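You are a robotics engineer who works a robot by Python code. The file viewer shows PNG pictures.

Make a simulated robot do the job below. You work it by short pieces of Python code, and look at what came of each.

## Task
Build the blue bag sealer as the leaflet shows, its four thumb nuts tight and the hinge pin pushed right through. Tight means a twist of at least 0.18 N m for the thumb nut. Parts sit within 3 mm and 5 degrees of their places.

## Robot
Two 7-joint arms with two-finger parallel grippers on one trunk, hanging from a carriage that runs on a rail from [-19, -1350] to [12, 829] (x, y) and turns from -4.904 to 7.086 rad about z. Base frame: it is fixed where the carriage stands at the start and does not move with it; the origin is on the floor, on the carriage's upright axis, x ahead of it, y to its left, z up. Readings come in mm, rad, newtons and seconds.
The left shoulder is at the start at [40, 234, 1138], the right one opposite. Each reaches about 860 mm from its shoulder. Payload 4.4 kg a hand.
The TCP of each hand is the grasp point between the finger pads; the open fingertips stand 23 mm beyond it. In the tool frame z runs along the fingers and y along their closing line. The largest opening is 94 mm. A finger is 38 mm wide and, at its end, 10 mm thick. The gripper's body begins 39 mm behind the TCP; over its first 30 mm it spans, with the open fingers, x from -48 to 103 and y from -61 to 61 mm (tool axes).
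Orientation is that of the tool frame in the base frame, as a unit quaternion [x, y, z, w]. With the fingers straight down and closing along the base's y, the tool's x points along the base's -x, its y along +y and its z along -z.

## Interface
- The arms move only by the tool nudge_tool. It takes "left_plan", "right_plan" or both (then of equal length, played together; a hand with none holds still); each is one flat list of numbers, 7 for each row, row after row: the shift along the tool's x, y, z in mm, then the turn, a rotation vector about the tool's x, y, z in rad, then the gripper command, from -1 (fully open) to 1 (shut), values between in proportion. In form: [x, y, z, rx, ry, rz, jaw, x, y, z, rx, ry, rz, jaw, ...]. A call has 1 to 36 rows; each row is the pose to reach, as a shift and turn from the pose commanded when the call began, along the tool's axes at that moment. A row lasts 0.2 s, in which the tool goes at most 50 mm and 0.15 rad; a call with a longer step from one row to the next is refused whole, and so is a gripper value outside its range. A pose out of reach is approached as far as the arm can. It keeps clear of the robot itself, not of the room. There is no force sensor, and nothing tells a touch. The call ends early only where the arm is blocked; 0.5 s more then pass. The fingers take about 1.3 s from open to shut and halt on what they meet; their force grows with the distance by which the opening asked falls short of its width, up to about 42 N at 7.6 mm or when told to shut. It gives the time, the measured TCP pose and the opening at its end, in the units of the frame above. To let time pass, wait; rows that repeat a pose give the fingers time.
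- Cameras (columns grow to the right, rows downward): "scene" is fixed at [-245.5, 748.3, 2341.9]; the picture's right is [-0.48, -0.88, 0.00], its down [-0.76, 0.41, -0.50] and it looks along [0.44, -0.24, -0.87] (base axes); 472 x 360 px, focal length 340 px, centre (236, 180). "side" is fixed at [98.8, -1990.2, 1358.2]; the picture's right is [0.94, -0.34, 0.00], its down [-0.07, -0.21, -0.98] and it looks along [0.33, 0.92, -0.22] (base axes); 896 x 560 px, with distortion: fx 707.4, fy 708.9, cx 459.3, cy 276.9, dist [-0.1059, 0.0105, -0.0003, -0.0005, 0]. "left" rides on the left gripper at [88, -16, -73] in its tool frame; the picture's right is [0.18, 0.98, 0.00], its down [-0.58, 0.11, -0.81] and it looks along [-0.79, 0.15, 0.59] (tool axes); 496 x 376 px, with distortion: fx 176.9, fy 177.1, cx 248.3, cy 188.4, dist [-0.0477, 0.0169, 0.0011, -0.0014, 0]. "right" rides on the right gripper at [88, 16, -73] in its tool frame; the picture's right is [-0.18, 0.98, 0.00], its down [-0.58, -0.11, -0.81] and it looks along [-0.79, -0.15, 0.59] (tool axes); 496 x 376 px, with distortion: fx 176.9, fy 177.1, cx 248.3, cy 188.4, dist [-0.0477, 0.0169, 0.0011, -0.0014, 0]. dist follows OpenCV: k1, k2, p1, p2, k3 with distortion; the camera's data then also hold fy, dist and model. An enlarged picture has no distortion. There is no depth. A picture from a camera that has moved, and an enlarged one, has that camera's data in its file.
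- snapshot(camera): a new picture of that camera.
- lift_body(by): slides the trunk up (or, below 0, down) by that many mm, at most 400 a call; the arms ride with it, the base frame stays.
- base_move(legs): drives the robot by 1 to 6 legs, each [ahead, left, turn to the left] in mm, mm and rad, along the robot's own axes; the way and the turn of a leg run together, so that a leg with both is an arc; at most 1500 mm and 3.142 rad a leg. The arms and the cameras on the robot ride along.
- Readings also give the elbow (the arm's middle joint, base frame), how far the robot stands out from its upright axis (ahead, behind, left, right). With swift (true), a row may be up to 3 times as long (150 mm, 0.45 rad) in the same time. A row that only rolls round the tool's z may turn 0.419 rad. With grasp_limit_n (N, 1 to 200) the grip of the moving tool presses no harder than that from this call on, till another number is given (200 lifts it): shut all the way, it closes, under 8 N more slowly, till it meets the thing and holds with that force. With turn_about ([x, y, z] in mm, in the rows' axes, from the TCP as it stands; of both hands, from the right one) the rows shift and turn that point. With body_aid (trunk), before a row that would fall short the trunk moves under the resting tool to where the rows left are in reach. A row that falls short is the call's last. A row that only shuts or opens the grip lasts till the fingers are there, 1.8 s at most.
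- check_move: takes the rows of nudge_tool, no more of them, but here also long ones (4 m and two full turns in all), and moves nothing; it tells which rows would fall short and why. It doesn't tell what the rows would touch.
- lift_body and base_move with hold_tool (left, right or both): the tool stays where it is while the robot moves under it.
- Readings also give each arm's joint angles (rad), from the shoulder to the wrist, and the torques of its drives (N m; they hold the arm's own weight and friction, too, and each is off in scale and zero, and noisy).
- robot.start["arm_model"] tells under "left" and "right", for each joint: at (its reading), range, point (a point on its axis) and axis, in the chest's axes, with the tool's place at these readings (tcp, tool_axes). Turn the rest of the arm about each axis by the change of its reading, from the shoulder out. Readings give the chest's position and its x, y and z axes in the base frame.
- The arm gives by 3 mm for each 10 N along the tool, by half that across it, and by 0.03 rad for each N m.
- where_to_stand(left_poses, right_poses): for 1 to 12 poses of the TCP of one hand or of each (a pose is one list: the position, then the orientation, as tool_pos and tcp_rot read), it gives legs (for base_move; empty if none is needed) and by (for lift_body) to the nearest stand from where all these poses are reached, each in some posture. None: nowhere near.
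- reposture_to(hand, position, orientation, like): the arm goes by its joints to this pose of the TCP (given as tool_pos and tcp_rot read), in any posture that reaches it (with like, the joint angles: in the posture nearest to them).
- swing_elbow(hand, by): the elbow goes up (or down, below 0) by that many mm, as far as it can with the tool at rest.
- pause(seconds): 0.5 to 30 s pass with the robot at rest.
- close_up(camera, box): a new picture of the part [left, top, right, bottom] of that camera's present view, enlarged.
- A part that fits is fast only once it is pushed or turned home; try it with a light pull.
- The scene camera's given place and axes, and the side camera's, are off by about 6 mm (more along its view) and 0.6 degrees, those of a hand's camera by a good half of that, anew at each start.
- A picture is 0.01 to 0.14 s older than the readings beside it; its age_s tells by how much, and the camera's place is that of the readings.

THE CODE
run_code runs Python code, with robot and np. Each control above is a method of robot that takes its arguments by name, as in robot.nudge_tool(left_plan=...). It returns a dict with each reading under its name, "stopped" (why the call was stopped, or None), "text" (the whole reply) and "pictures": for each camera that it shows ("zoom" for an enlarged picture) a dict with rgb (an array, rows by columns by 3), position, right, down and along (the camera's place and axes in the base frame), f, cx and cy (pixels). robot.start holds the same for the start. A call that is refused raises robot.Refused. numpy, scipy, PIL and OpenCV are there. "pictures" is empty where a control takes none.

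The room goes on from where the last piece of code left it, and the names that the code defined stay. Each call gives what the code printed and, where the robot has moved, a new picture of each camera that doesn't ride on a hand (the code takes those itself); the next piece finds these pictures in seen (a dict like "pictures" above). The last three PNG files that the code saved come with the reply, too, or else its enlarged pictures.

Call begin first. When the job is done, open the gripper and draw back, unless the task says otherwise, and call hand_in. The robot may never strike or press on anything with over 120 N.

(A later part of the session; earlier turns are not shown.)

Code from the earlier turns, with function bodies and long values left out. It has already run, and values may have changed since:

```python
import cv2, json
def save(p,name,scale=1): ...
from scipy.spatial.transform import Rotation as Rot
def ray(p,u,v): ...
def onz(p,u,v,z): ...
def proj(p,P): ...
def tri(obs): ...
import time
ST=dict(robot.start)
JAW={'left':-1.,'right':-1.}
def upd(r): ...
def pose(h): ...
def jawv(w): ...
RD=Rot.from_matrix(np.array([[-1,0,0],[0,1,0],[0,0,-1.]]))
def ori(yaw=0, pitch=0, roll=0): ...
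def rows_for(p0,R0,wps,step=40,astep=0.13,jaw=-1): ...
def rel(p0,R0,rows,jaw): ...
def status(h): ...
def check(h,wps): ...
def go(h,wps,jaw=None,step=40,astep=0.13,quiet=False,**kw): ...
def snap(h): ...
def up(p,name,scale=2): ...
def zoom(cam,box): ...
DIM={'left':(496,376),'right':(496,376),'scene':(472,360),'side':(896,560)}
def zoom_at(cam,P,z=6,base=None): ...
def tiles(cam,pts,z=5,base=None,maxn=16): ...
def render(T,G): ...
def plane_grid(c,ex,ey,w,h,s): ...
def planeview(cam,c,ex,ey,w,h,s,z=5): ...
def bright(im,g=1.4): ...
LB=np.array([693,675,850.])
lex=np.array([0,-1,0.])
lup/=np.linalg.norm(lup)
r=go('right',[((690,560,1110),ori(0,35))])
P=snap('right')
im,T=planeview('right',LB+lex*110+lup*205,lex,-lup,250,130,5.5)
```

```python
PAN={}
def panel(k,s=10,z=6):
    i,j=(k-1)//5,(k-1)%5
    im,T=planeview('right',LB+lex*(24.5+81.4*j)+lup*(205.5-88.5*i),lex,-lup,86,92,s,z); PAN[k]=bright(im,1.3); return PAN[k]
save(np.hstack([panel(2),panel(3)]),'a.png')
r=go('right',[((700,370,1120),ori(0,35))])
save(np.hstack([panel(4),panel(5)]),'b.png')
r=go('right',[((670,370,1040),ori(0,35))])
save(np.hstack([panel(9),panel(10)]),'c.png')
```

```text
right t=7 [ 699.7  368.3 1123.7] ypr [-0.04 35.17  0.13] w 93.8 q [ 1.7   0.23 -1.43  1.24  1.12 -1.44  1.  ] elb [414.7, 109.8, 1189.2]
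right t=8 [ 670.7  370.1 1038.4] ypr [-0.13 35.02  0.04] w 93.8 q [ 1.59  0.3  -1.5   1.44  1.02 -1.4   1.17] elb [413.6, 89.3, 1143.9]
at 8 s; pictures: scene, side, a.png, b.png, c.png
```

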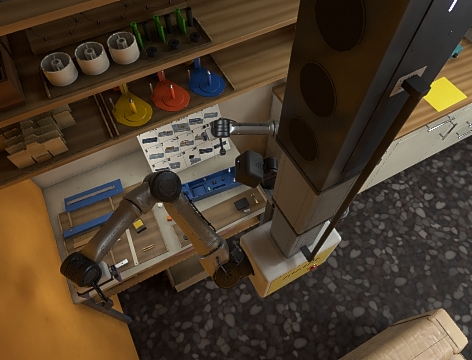

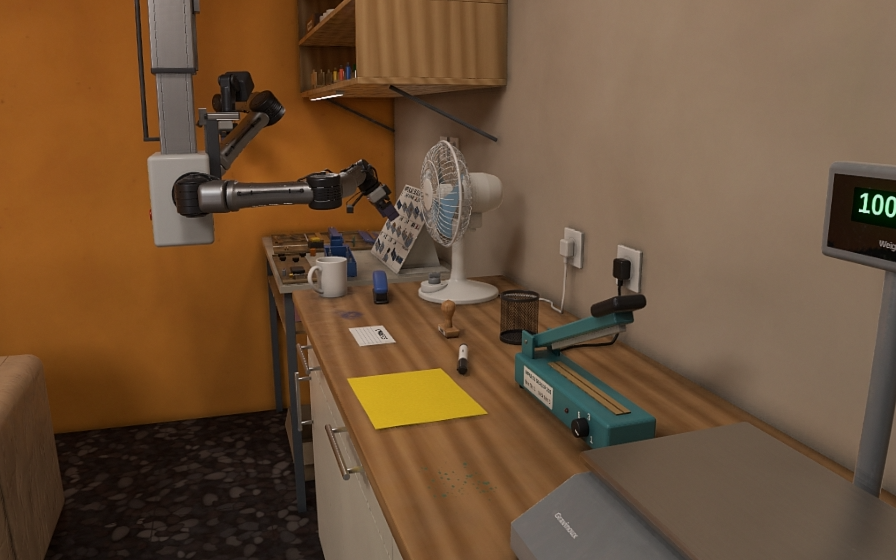

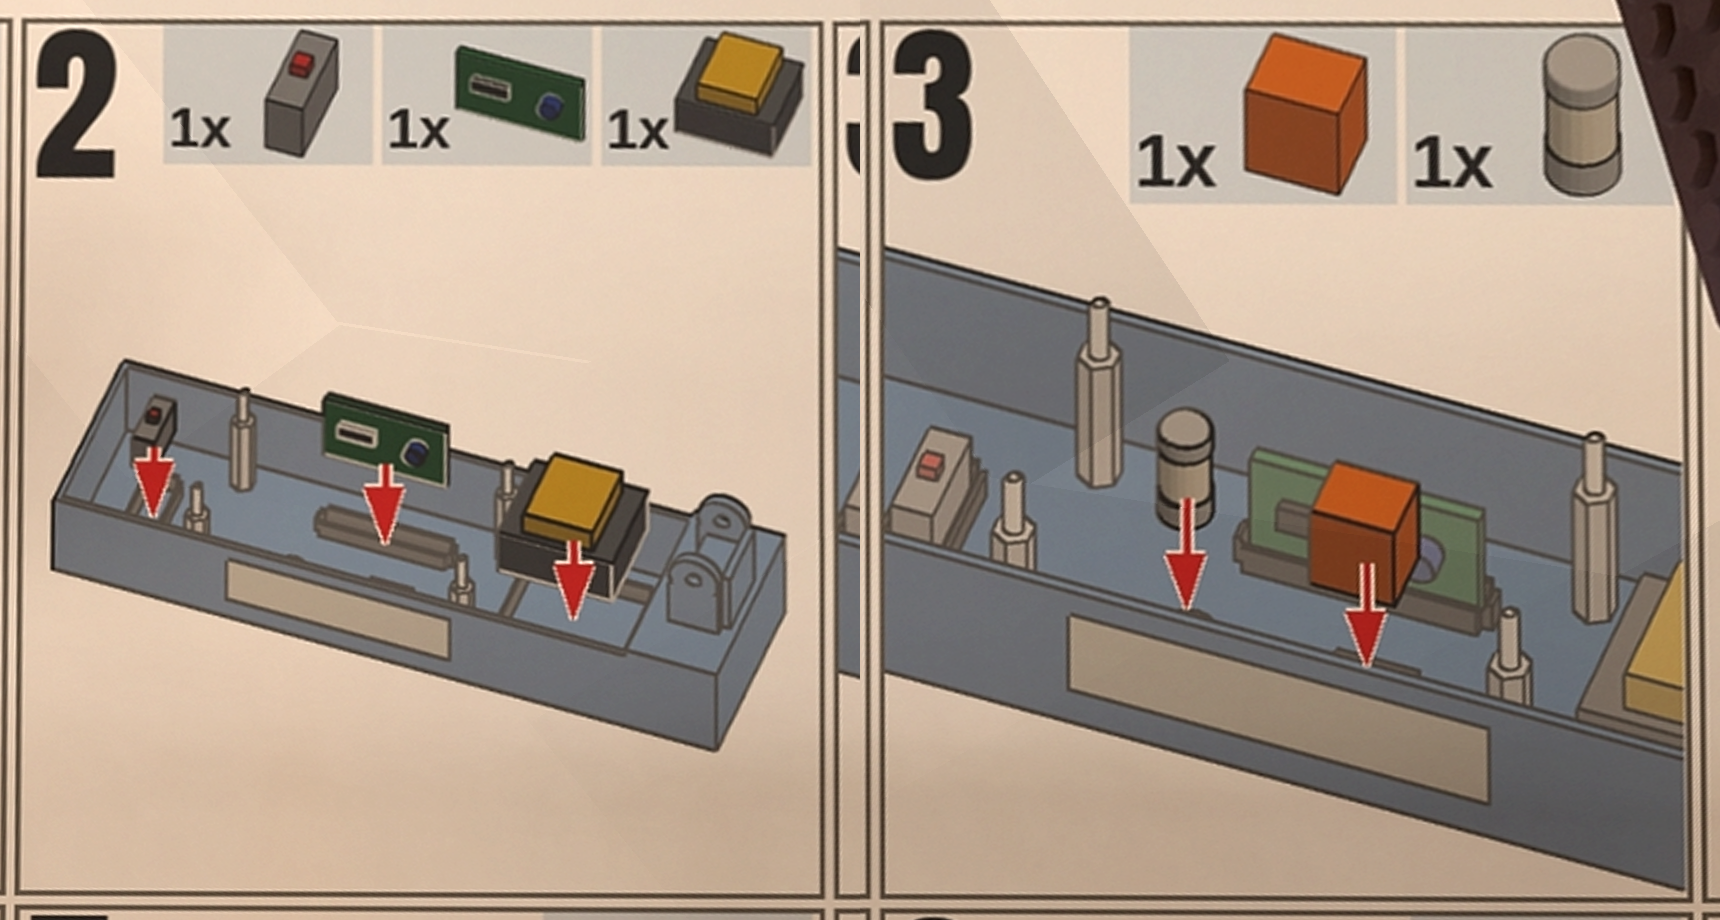

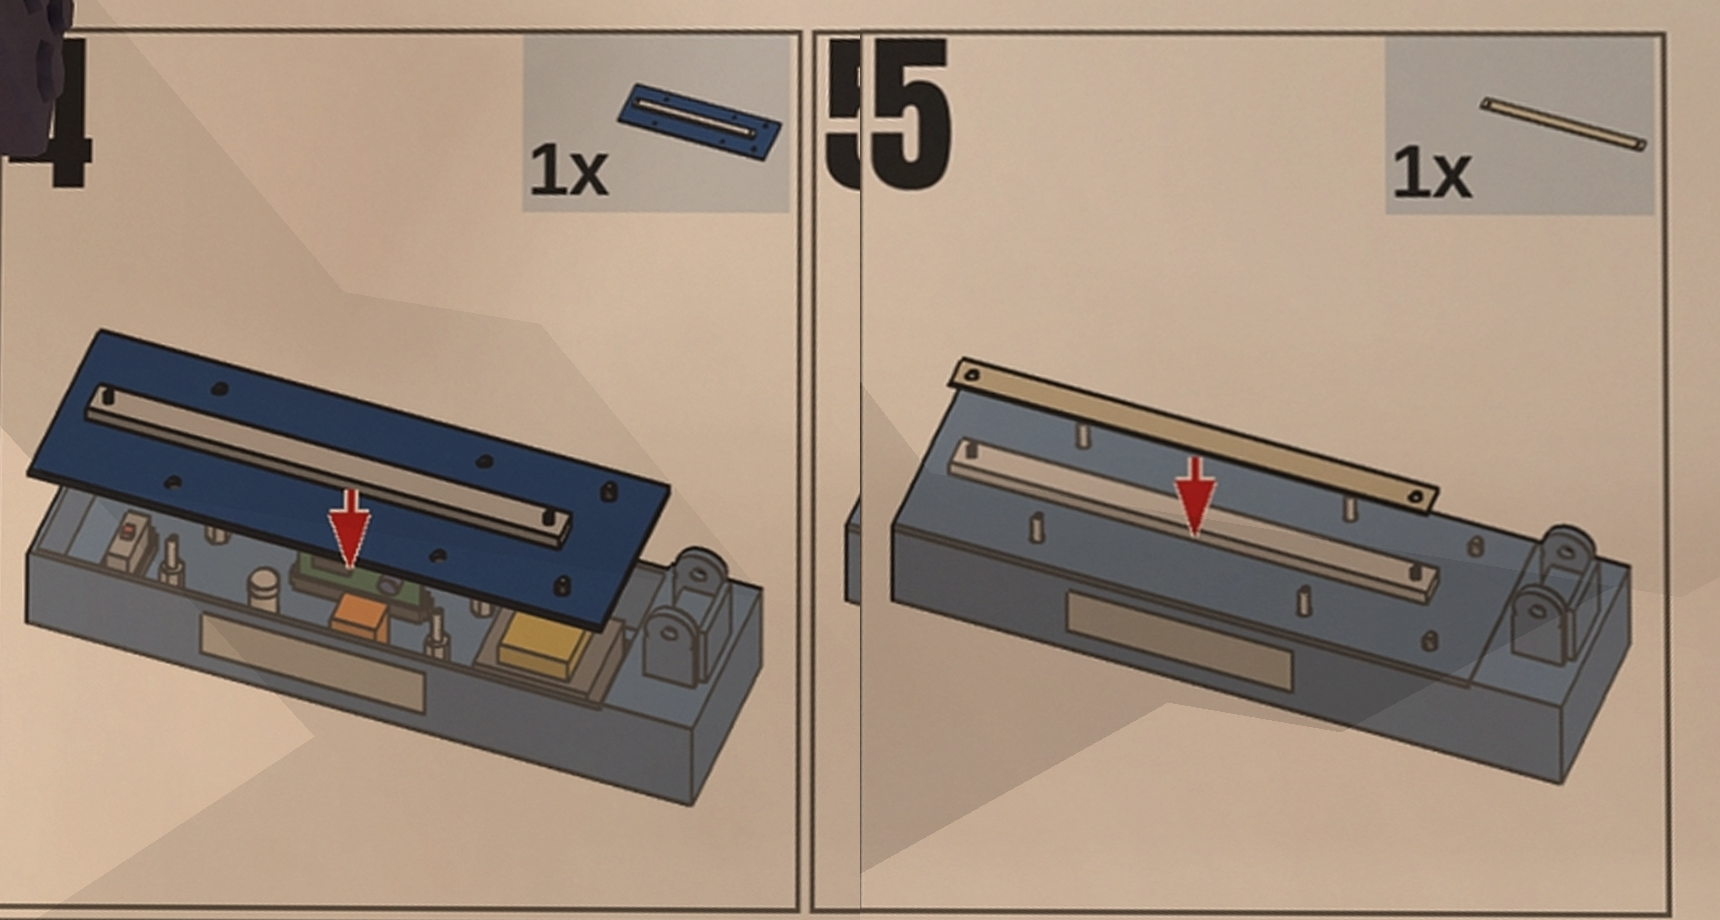

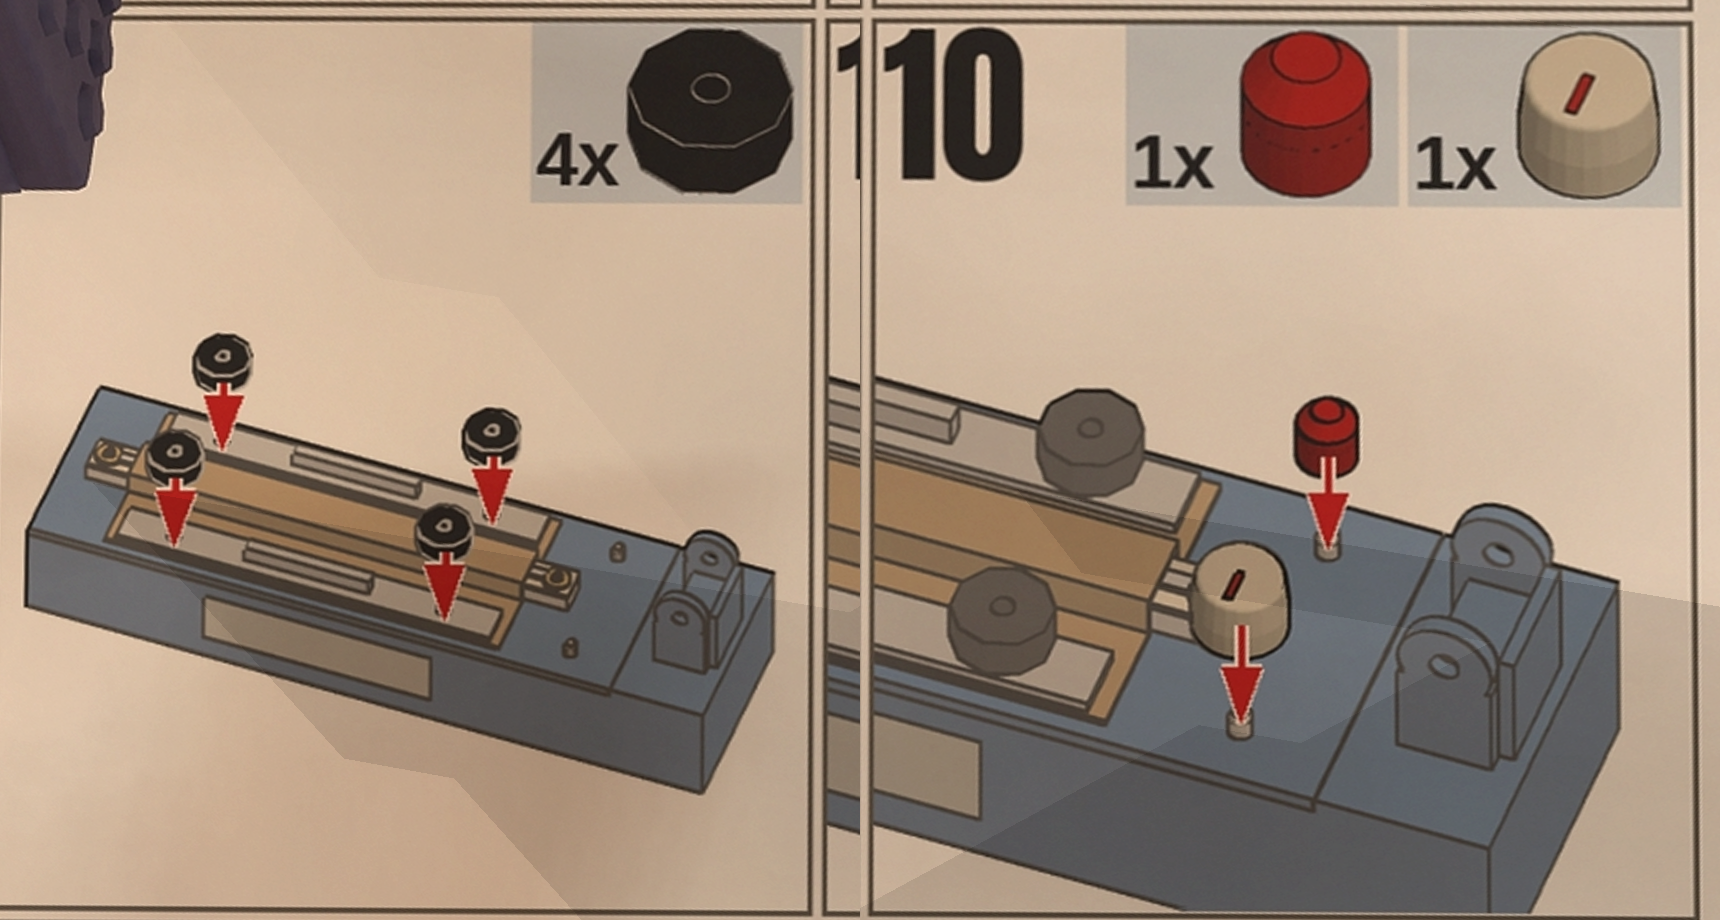

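```python
LOG=[]
def logp(h):
    LOG.append((h,np.array(ST[h+'_joint angles']),np.array(ST[h+'_tool_pos']),np.array(ST[h+'_tcp_rot']),np.array(ST['chest position']),np.array(ST['chest axes'])))
logp('right')
r=go('right',[((635,370,1000),ori(0,20))]); logp('right')
save(np.hstack([panel(14),panel(15)]),'a.png')
r=go('right',[((650,370,1040),ori(0,30)),((660,560,1045),ori(0,35))]); logp('right')
save(np.hstack([panel(6),panel(7)]),'b.png')
save(np.hstack([panel(8)]),'c.png')
print(ST['text'])
```

```text
right t=9 [633.9 371.2 998.4] ypr [ 0.14 20.04 -0.14] w 93.8 q [ 1.53  0.3  -1.48  1.43  1.21 -1.5   1.14] elb [415.4, 89.5, 1128.6]
right t=11 [ 663.8  560.5 1044.9] ypr [ 0.   34.91  0.  ] w 93.8 q [ 1.6  -0.21 -1.49  0.92  0.99 -1.39  1.17] elb [406.3, 282.1, 1150.4]
time_s: 11.1
left_tool_pos: [165.1, 1006.5, 1252.9]
left_tcp_rot: [-0.002, 1.0, 0.001, 0.0]
left_width: 93.9
left_joint angles: [2.299, 0.126, 1.215, 1.84, 0.817, 1.571, 1.04]
left_joint torques: [11.42, -7.59, -6.2, -6.13, -0.02, 0.03, 0.11]
left_elbow: [310.3, 713.3, 1397.2]
right_tool_pos: [663.8, 560.5, 1044.9]
right_tcp_rot: [0.0, 0.954, 0.0, 0.3]
right_width: 93.8
right_joint angles: [1.6, -0.213, -1.492, 0.915, 0.993, -1.391, 1.166]
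right_joint torques: [24.37, 2.99, 4.7, -1.24, -0.28, 0.4, -0.1]
right_elbow: [406.3, 282.1, 1150.4]
right joints allow a turn about the tool's z of: [2.094, -4.189]
trunk travel left (down, up): [-275.0, 495.0]
robot x, y, heading: [2.8, 400.0, 0.007]
stands out: [688.0, 94.0, 664.0, 303.0]
chest position: [4.5, 401.8, 1141.0]
chest axes: [[1.0, 0.0048, 0.0001], [-0.0048, 1.0, 0.0], [-0.0001, 0.0, 1.0]]
at 11 s; pictures: scene, side, a.png, b.png, c.png
```

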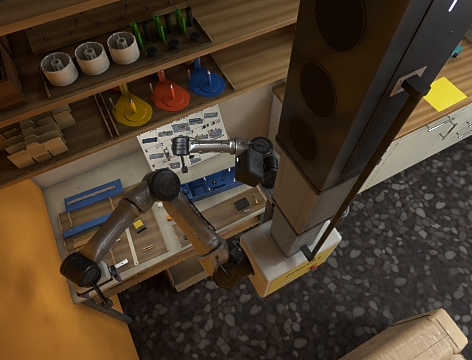

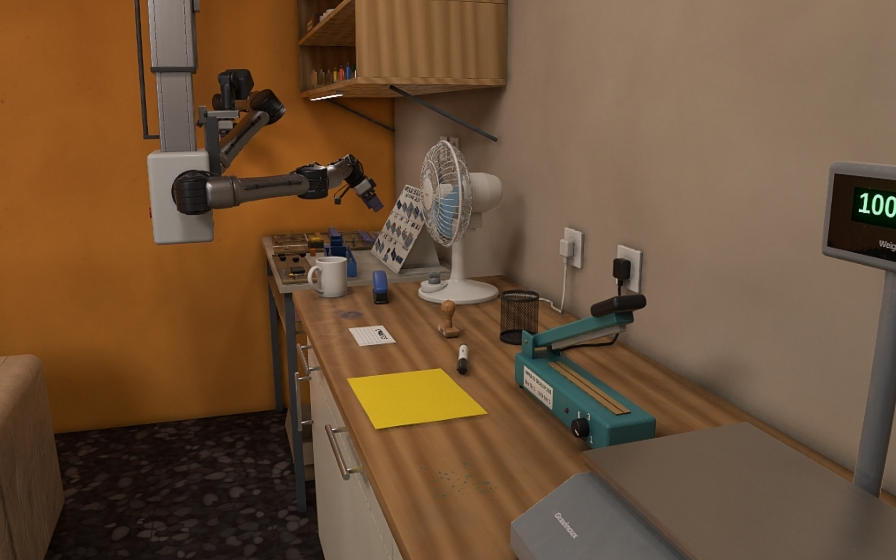

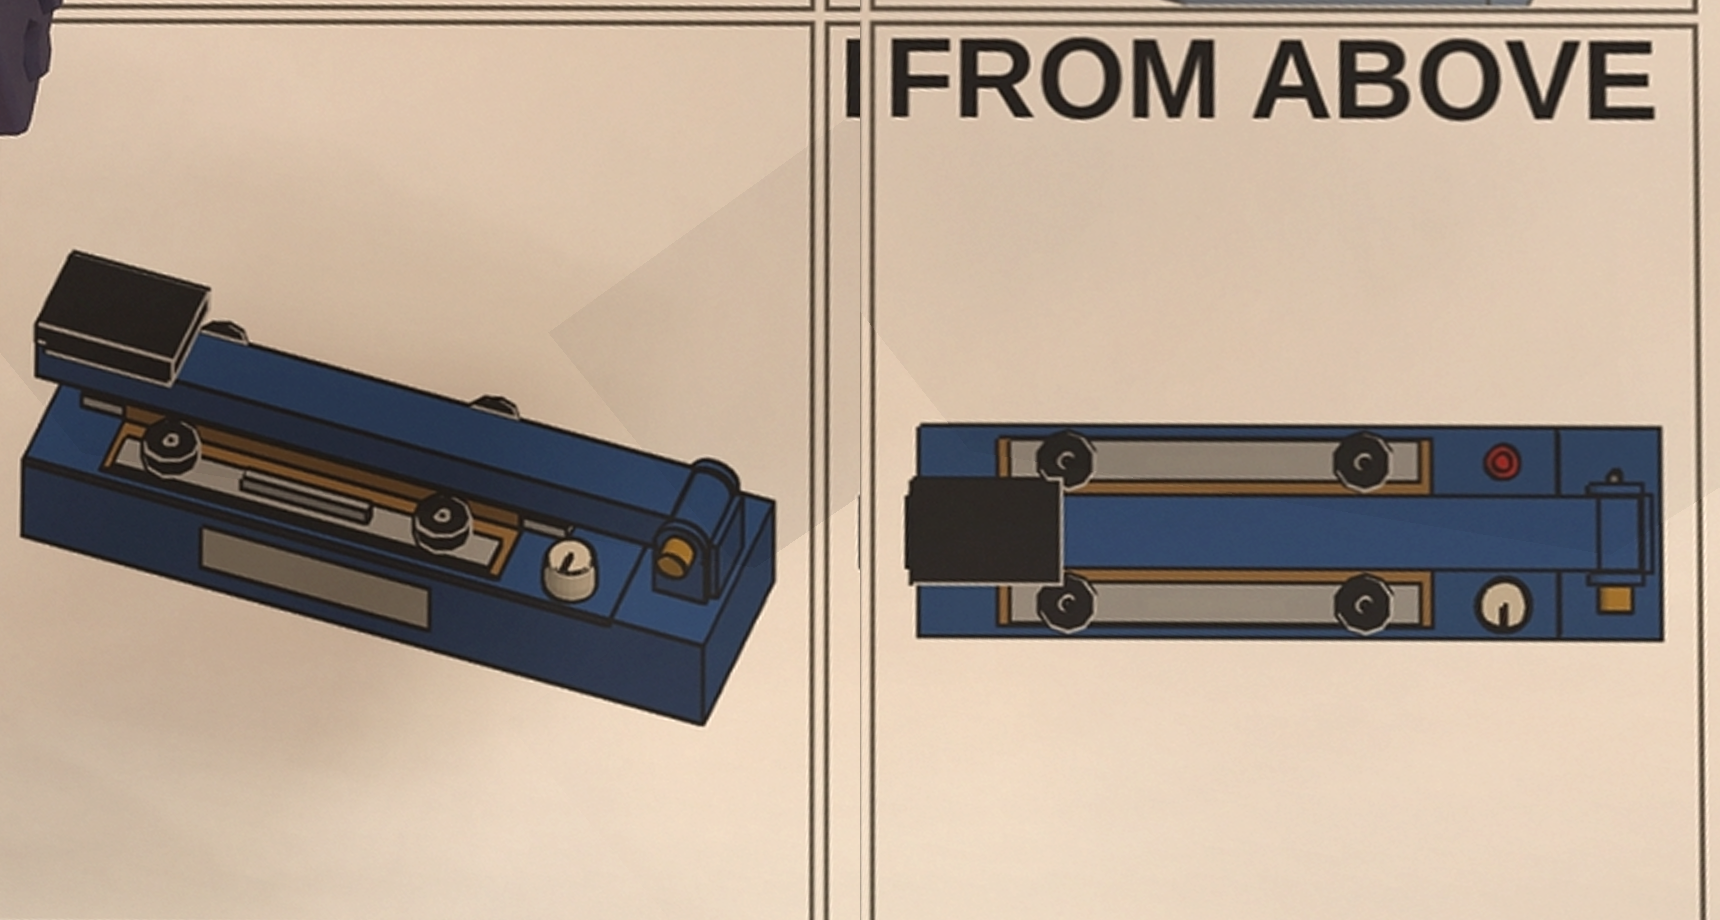

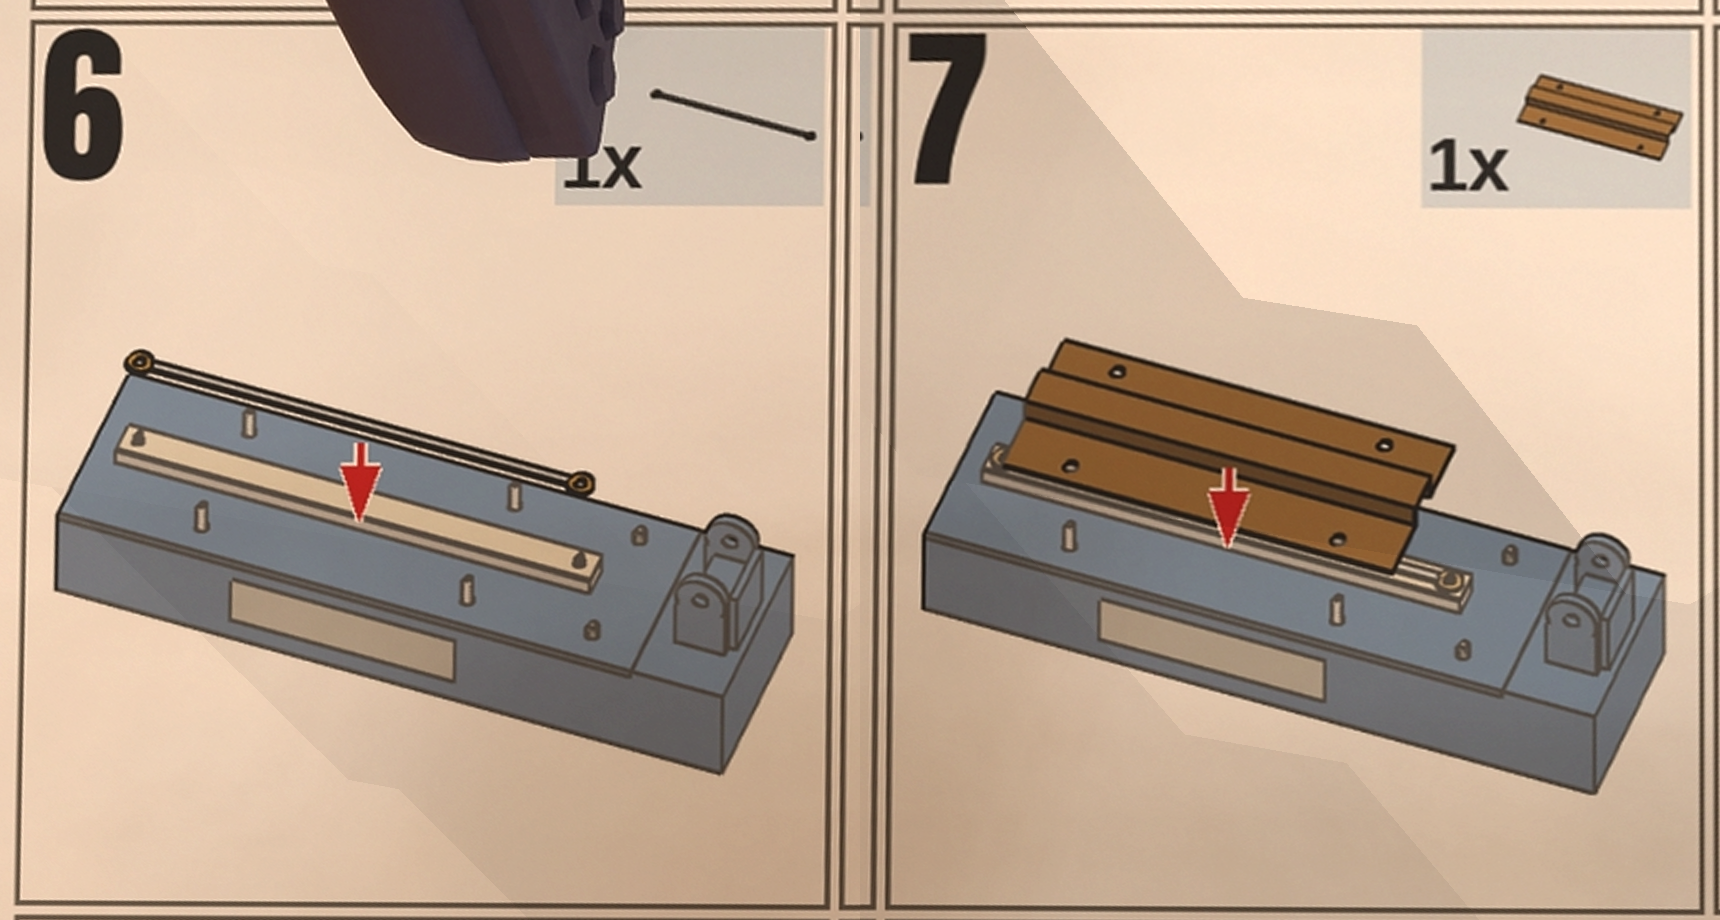

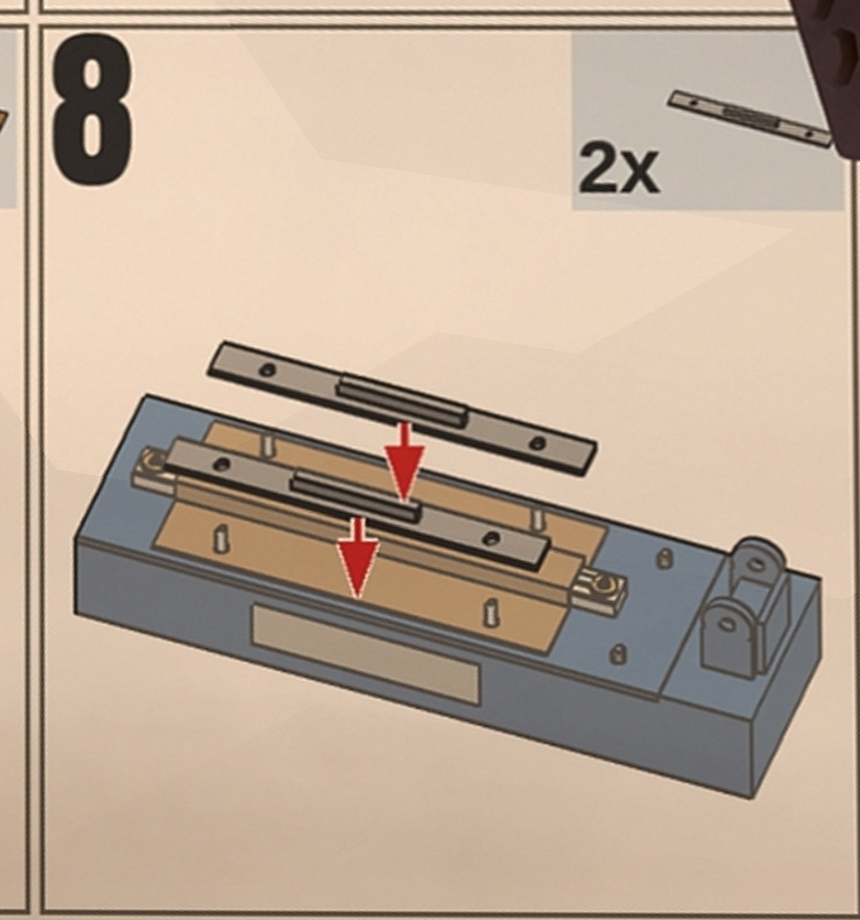

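```python
r=go('right',[((630,560,1010),ori(0,20))]); logp('right')
save(np.hstack([panel(11),panel(12)]),'a.png')
save(np.hstack([panel(13)]),'b.png')
for k,v in PAN.items(): np.save(f'pan{k}.npy',v)
r=go('right',[((540,470,1050),ori(0,-20))]); logp('right')
P=snap('right'); up(P,'c.png')
```

```text
right t=12 [ 628.2  557.  1012. ] ypr [ 0.04 20.15 -0.24] w 93.8 q [ 1.55 -0.21 -1.45  0.92  1.16 -1.51  1.12] elb [407.4, 278.9, 1138.7]
right t=14 [ 539.9  470.7 1046.5] ypr [  0.14 -20.15   0.14] w 93.8 q [ 1.57  0.01 -1.39  1.1   1.82 -1.89  1.17] elb [422.2, 197.9, 1152.0]
at 14 s; pictures: scene, side, a.png, b.png, c.png
```

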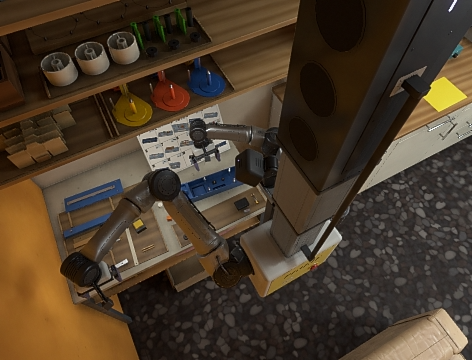

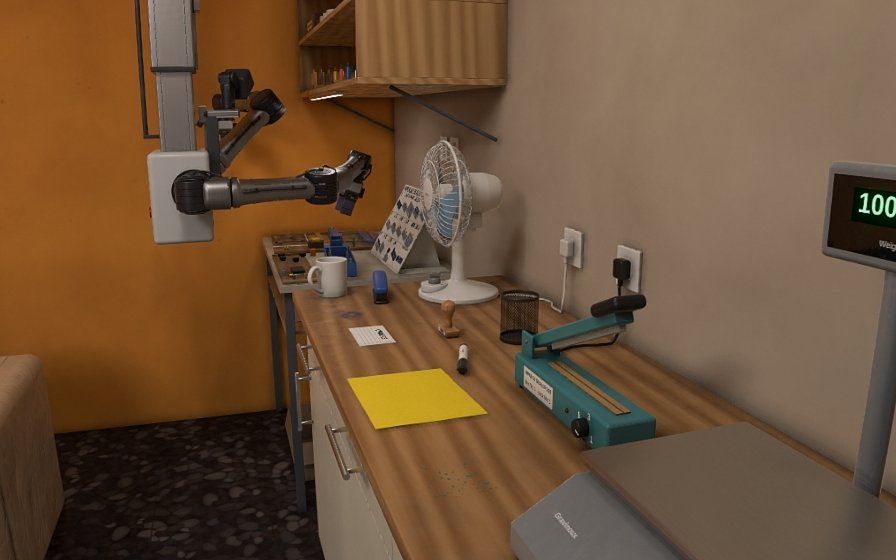

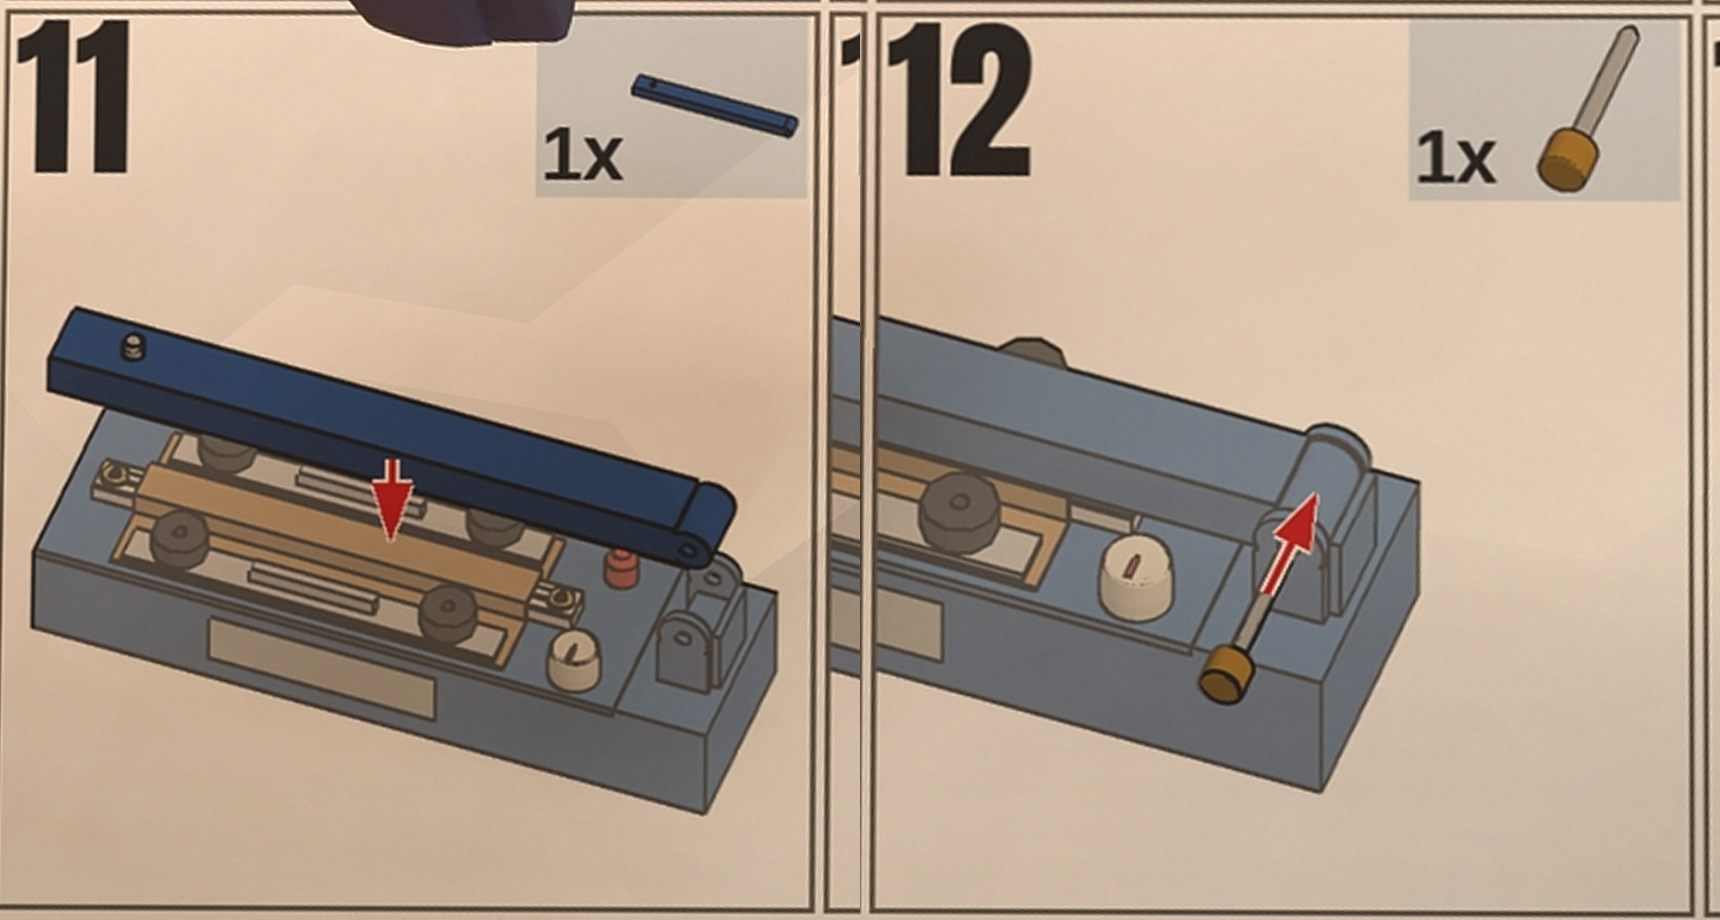

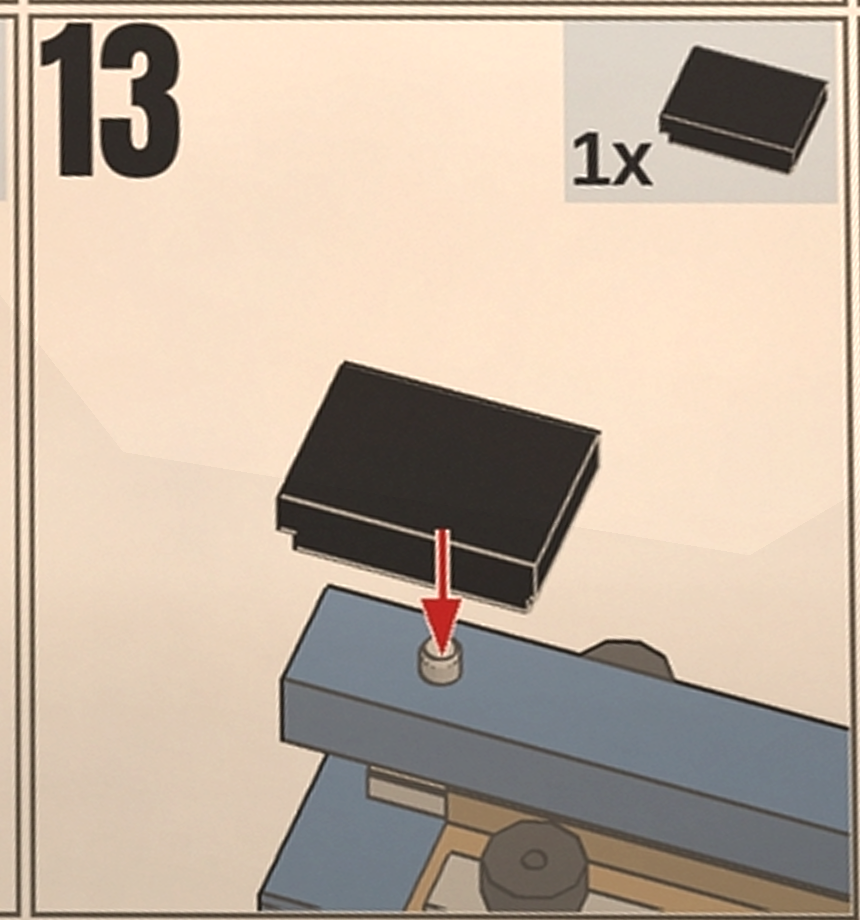

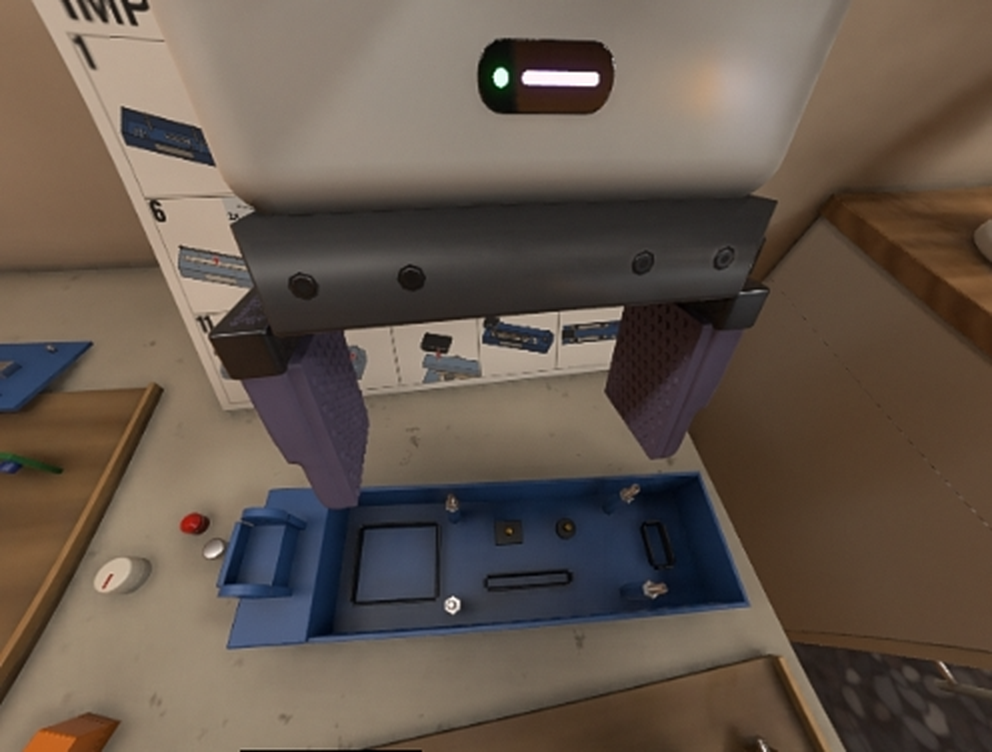

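```python
def T4(p,R):
    M=np.eye(4); M[:3,:3]=R.as_matrix(); M[:3,3]=p; return M
def pR(M): return M[:3,3].copy(),Rot.from_matrix(M[:3,:3])
AM=robot.start['arm_model']
def fk0(h,q,m=None):
    m=m or AM[h]; M=np.eye(4)
    for i in range(7):
        a=np.array(m['axis'][i]); a=a/np.linalg.norm(a); c=np.array(m['point'][i])
        Rm=Rot.from_rotvec(a*(q[i]-m['at'][i])).as_matrix(); E=np.eye(4); E[:3,:3]=Rm; E[:3,3]=c-Rm@c; M=M@E
    E=T4(m['tcp'],Rot.from_matrix(np.array(m['tool_axes']).T))
    return M@E
CMD={h:pose(h) for h in('left','right')}
EPOCH={'left':0,'right':0}; BEP=[0]
REC=[]
def record(moved):
    REC.append(dict(st={k:v for k,v in ST.items() if k not in('text','arm_model')},cmd={h:T4(*CMD[h]) for h in CMD},ep=dict(EPOCH),bep=BEP[0],moved=moved))
def resync(h): CMD[h]=pose(h); EPOCH[h]+=1
def status(h):
    p,R=pose(h); e=(R*RD.inv()).as_euler('ZYX',degrees=True); pc,Rc=CMD[h]
    print(h,'t=%.0f'%ST['time_s'],p,'d',p-pc,'ypr',e*[1,-1,1],'w',ST[h+'_width'],'q',np.array(ST[h+'_joint angles']),'elb',np.round(ST[h+'_elbow']).astype(int),ST['trunk travel left (down, up)'][0])
class Halt(Exception): pass
def send(h,rows,**kw):
    p0,R0=CMD[h]
    r=upd(robot.nudge_tool(**{h+'_plan':rel(p0,R0,rows,JAW[h])},**kw))
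    if r.get('stopped') or 'short' in r['text']:
        print(r['text']); resync(h); record(h); raise Halt(r.get('stopped'))
    CMD[h]=rows[-1]; record(h); return r
def go(h,wps,jaw=None,step=40,astep=0.13,quiet=False,hold=0,**kw):
    if jaw is not None: JAW[h]=jaw
    rows=rows_for(*CMD[h],wps,step,astep); rows+=[rows[-1]]*hold
    while rows:
        part,rows=rows[:36],rows[36:]
        r=send(h,part,**kw)
    if not quiet: status(h)
    return r
def check(h,wps):
    p0,R0=CMD[h]; rows=[(np.array(w[0],float),w[1]) for w in wps]
    r=robot.check_move(**{h+'_plan':rel(p0,R0,rows,JAW[h])}); print(r['text']); return r
for l in LOG:
    C=np.eye(4); C[:3,:3]=Rot.from_euler('z',0.005).as_matrix(); C[:3,3]=[5,402.5,1139]
    print(l[2]-(C@fk0(l[0],l[1]))[:3,3], l[4])
check('left',[((450,950,1150),ori()),((560,950,1100),ori(0,-15))])
```

```text
[ 0.23  0.56 -5.06] [   6.5  402.2 1134.4]
[0.19 0.11 0.95] [   5.1  402.1 1138.6]
[0.44 0.06 2.05] [   4.5  401.8 1141. ]
[-1.08 -0.36  3.51] [   5.2  402.3 1142.7]
[0.11 0.14 1.78] [   5.6  402.6 1142.3]
every row is in reach
at 14 s; pictures: scene, side
```

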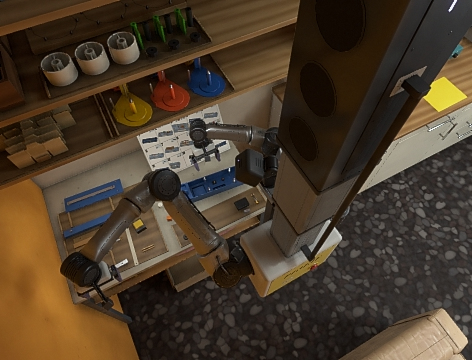

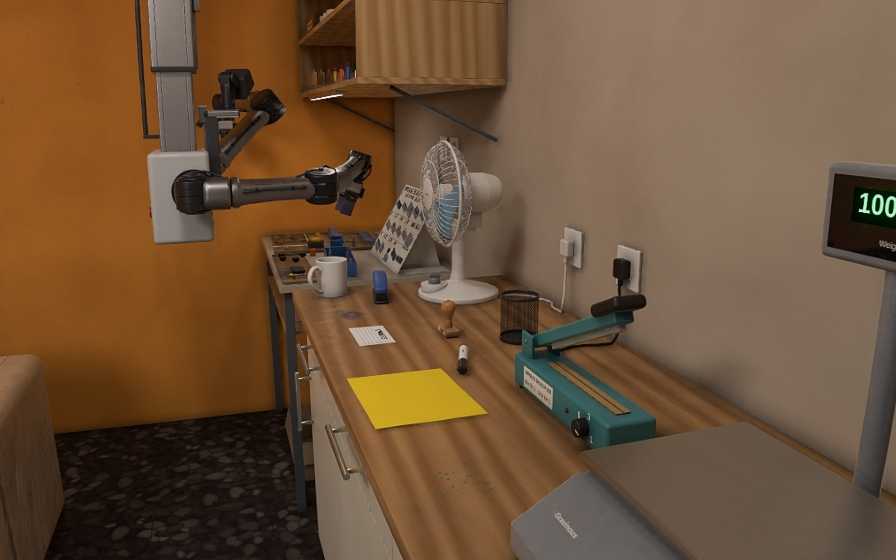

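```python
r=go('left',[((450,950,1150),ori()),((520,980,1100),ori(0,-20))])
P=snap('left'); up(P,'a.png')
EX=np.array([0,-1.,0]); EY=np.array([-1.,0,0])
def grid_draw(im,c,w,h,s,step=10,lab=50):
    im=im.copy(); H,W=im.shape[:2]; ov=im.copy()
    ys=np.arange(np.ceil((c[1]-w/2)/step)*step,c[1]+w/2,step); xs=np.arange(np.ceil((c[0]-h/2)/step)*step,c[0]+h/2,step)
    for y in ys:
        u=int(round((c[1]-y)*s+w*s/2)); big=abs(y/lab-round(y/lab))<1e-6
        cv2.line(im,(u,0),(u,14 if big else 6),(0,255,255),1); cv2.line(im,(u,H-1),(u,H-(14 if big else 6)),(0,255,255),1)
        if big: cv2.putText(im,'%d'%y,(u-14,28),0,0.45,(0,255,255),1,cv2.LINE_AA)
    for x in xs:
        v=int(round((c[0]-x)*s+h*s/2)); big=abs(x/lab-round(x/lab))<1e-6
        cv2.line(im,(0,v),(14 if big else 6,v),(0,255,255),1); cv2.line(im,(W-1,v),(W-(14 if big else 6),v),(0,255,255),1)
        if big: cv2.putText(im,'%d'%x,(16,v+4),0,0.45,(0,255,255),1,cv2.LINE_AA)
    return im
t=time.time()
c=(540,970,850); im,TL1=planeview('left',c,EX,EY,520,460,2.5,3); save(grid_draw(bright(im),c,520,460,2.5),'b.png'); print(time.time()-t,len(TL1))
```

```text
left t=17 [ 521.8  979.6 1098.4] d [ 1.8 -0.4 -1.6] ypr [ -0.02 -20.39  -0.12] w 93.9 q [1.75 0.09 1.54 1.01 1.09 1.83 1.97] elb [ 409  703 1208] -279.0
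11.288138389587402 7
at 17 s; pictures: scene, side, a.png, b.png
```

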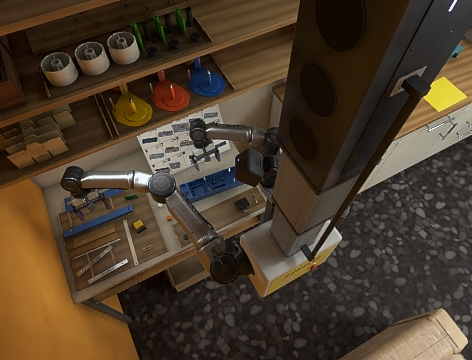

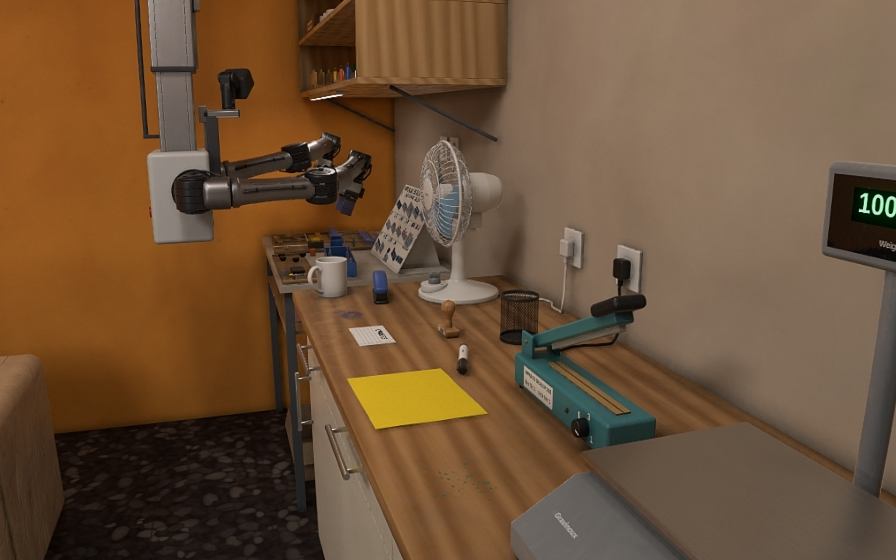

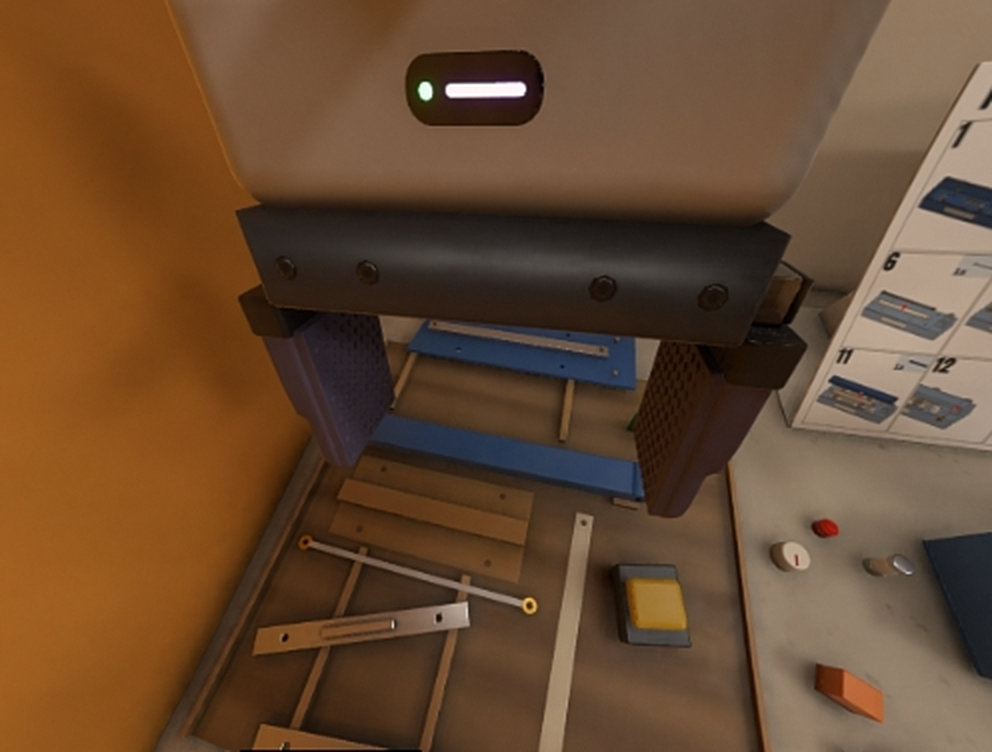

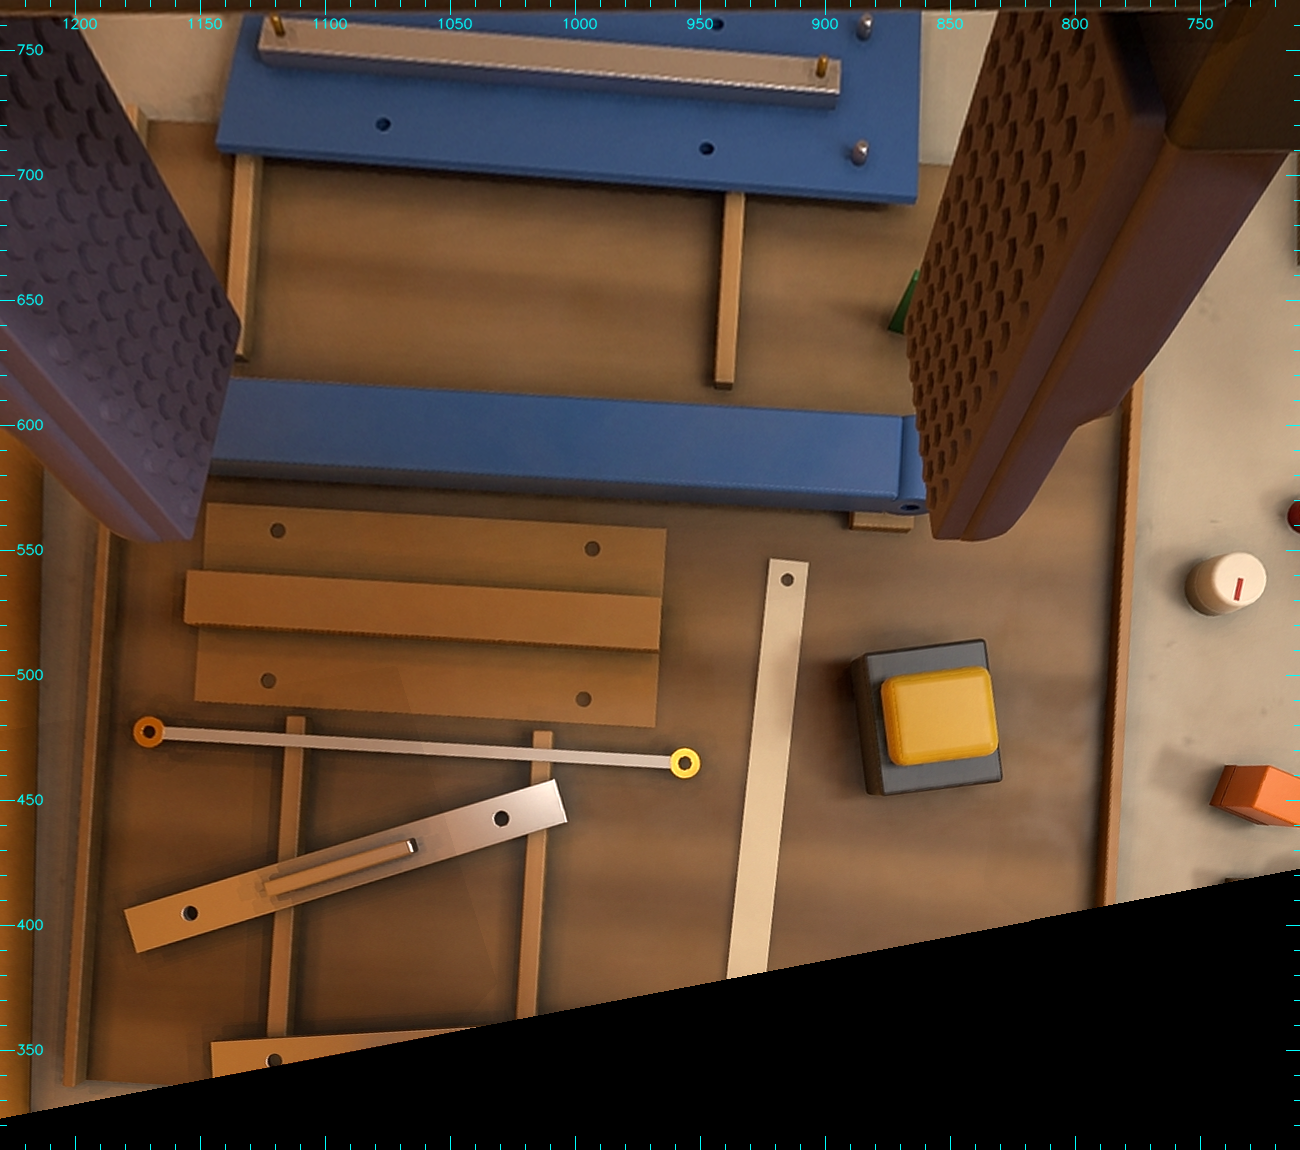

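```python
CALV=[]
LC=LB+lex*187+lup*130
def calview(h,z=4,maxn=6,w=380,hh=270):
    G=plane_grid(LC,lex,-lup,w,hh,0.1).reshape(-1,3); base=snap(h)
    uv=proj(base,G); d=(G-base['position'])@base['along']
    ok=(uv[:,0]>20)&(uv[:,0]<476)&(uv[:,1]>3)&(uv[:,1]<215)&(d>50)
    T=tiles(h,G[ok],z,base,maxn)
    CALV.append(dict(h=h,T=T,rec=len(REC)-1))
poses=[(520,480,1130,0,35,0),(600,480,1050,0,20,0),(600,480,1020,0,0,0),(600,400,1020,30,5,0),(620,380,1030,55,10,0),(520,400,1010,60,5,0),(520,480,1000,0,10,0),(560,480,1050,0,15,20),(560,480,1050,0,15,-15),(640,480,1080,0,45,0),(600,540,1020,-30,5,0),(600,540,1030,-55,10,0),(520,520,1010,-60,5,0)]
check('right',[(p[:3],ori(*p[3:])) for p in poses])
```

```text
every row is in reach
at 17 s; pictures: scene, side
```

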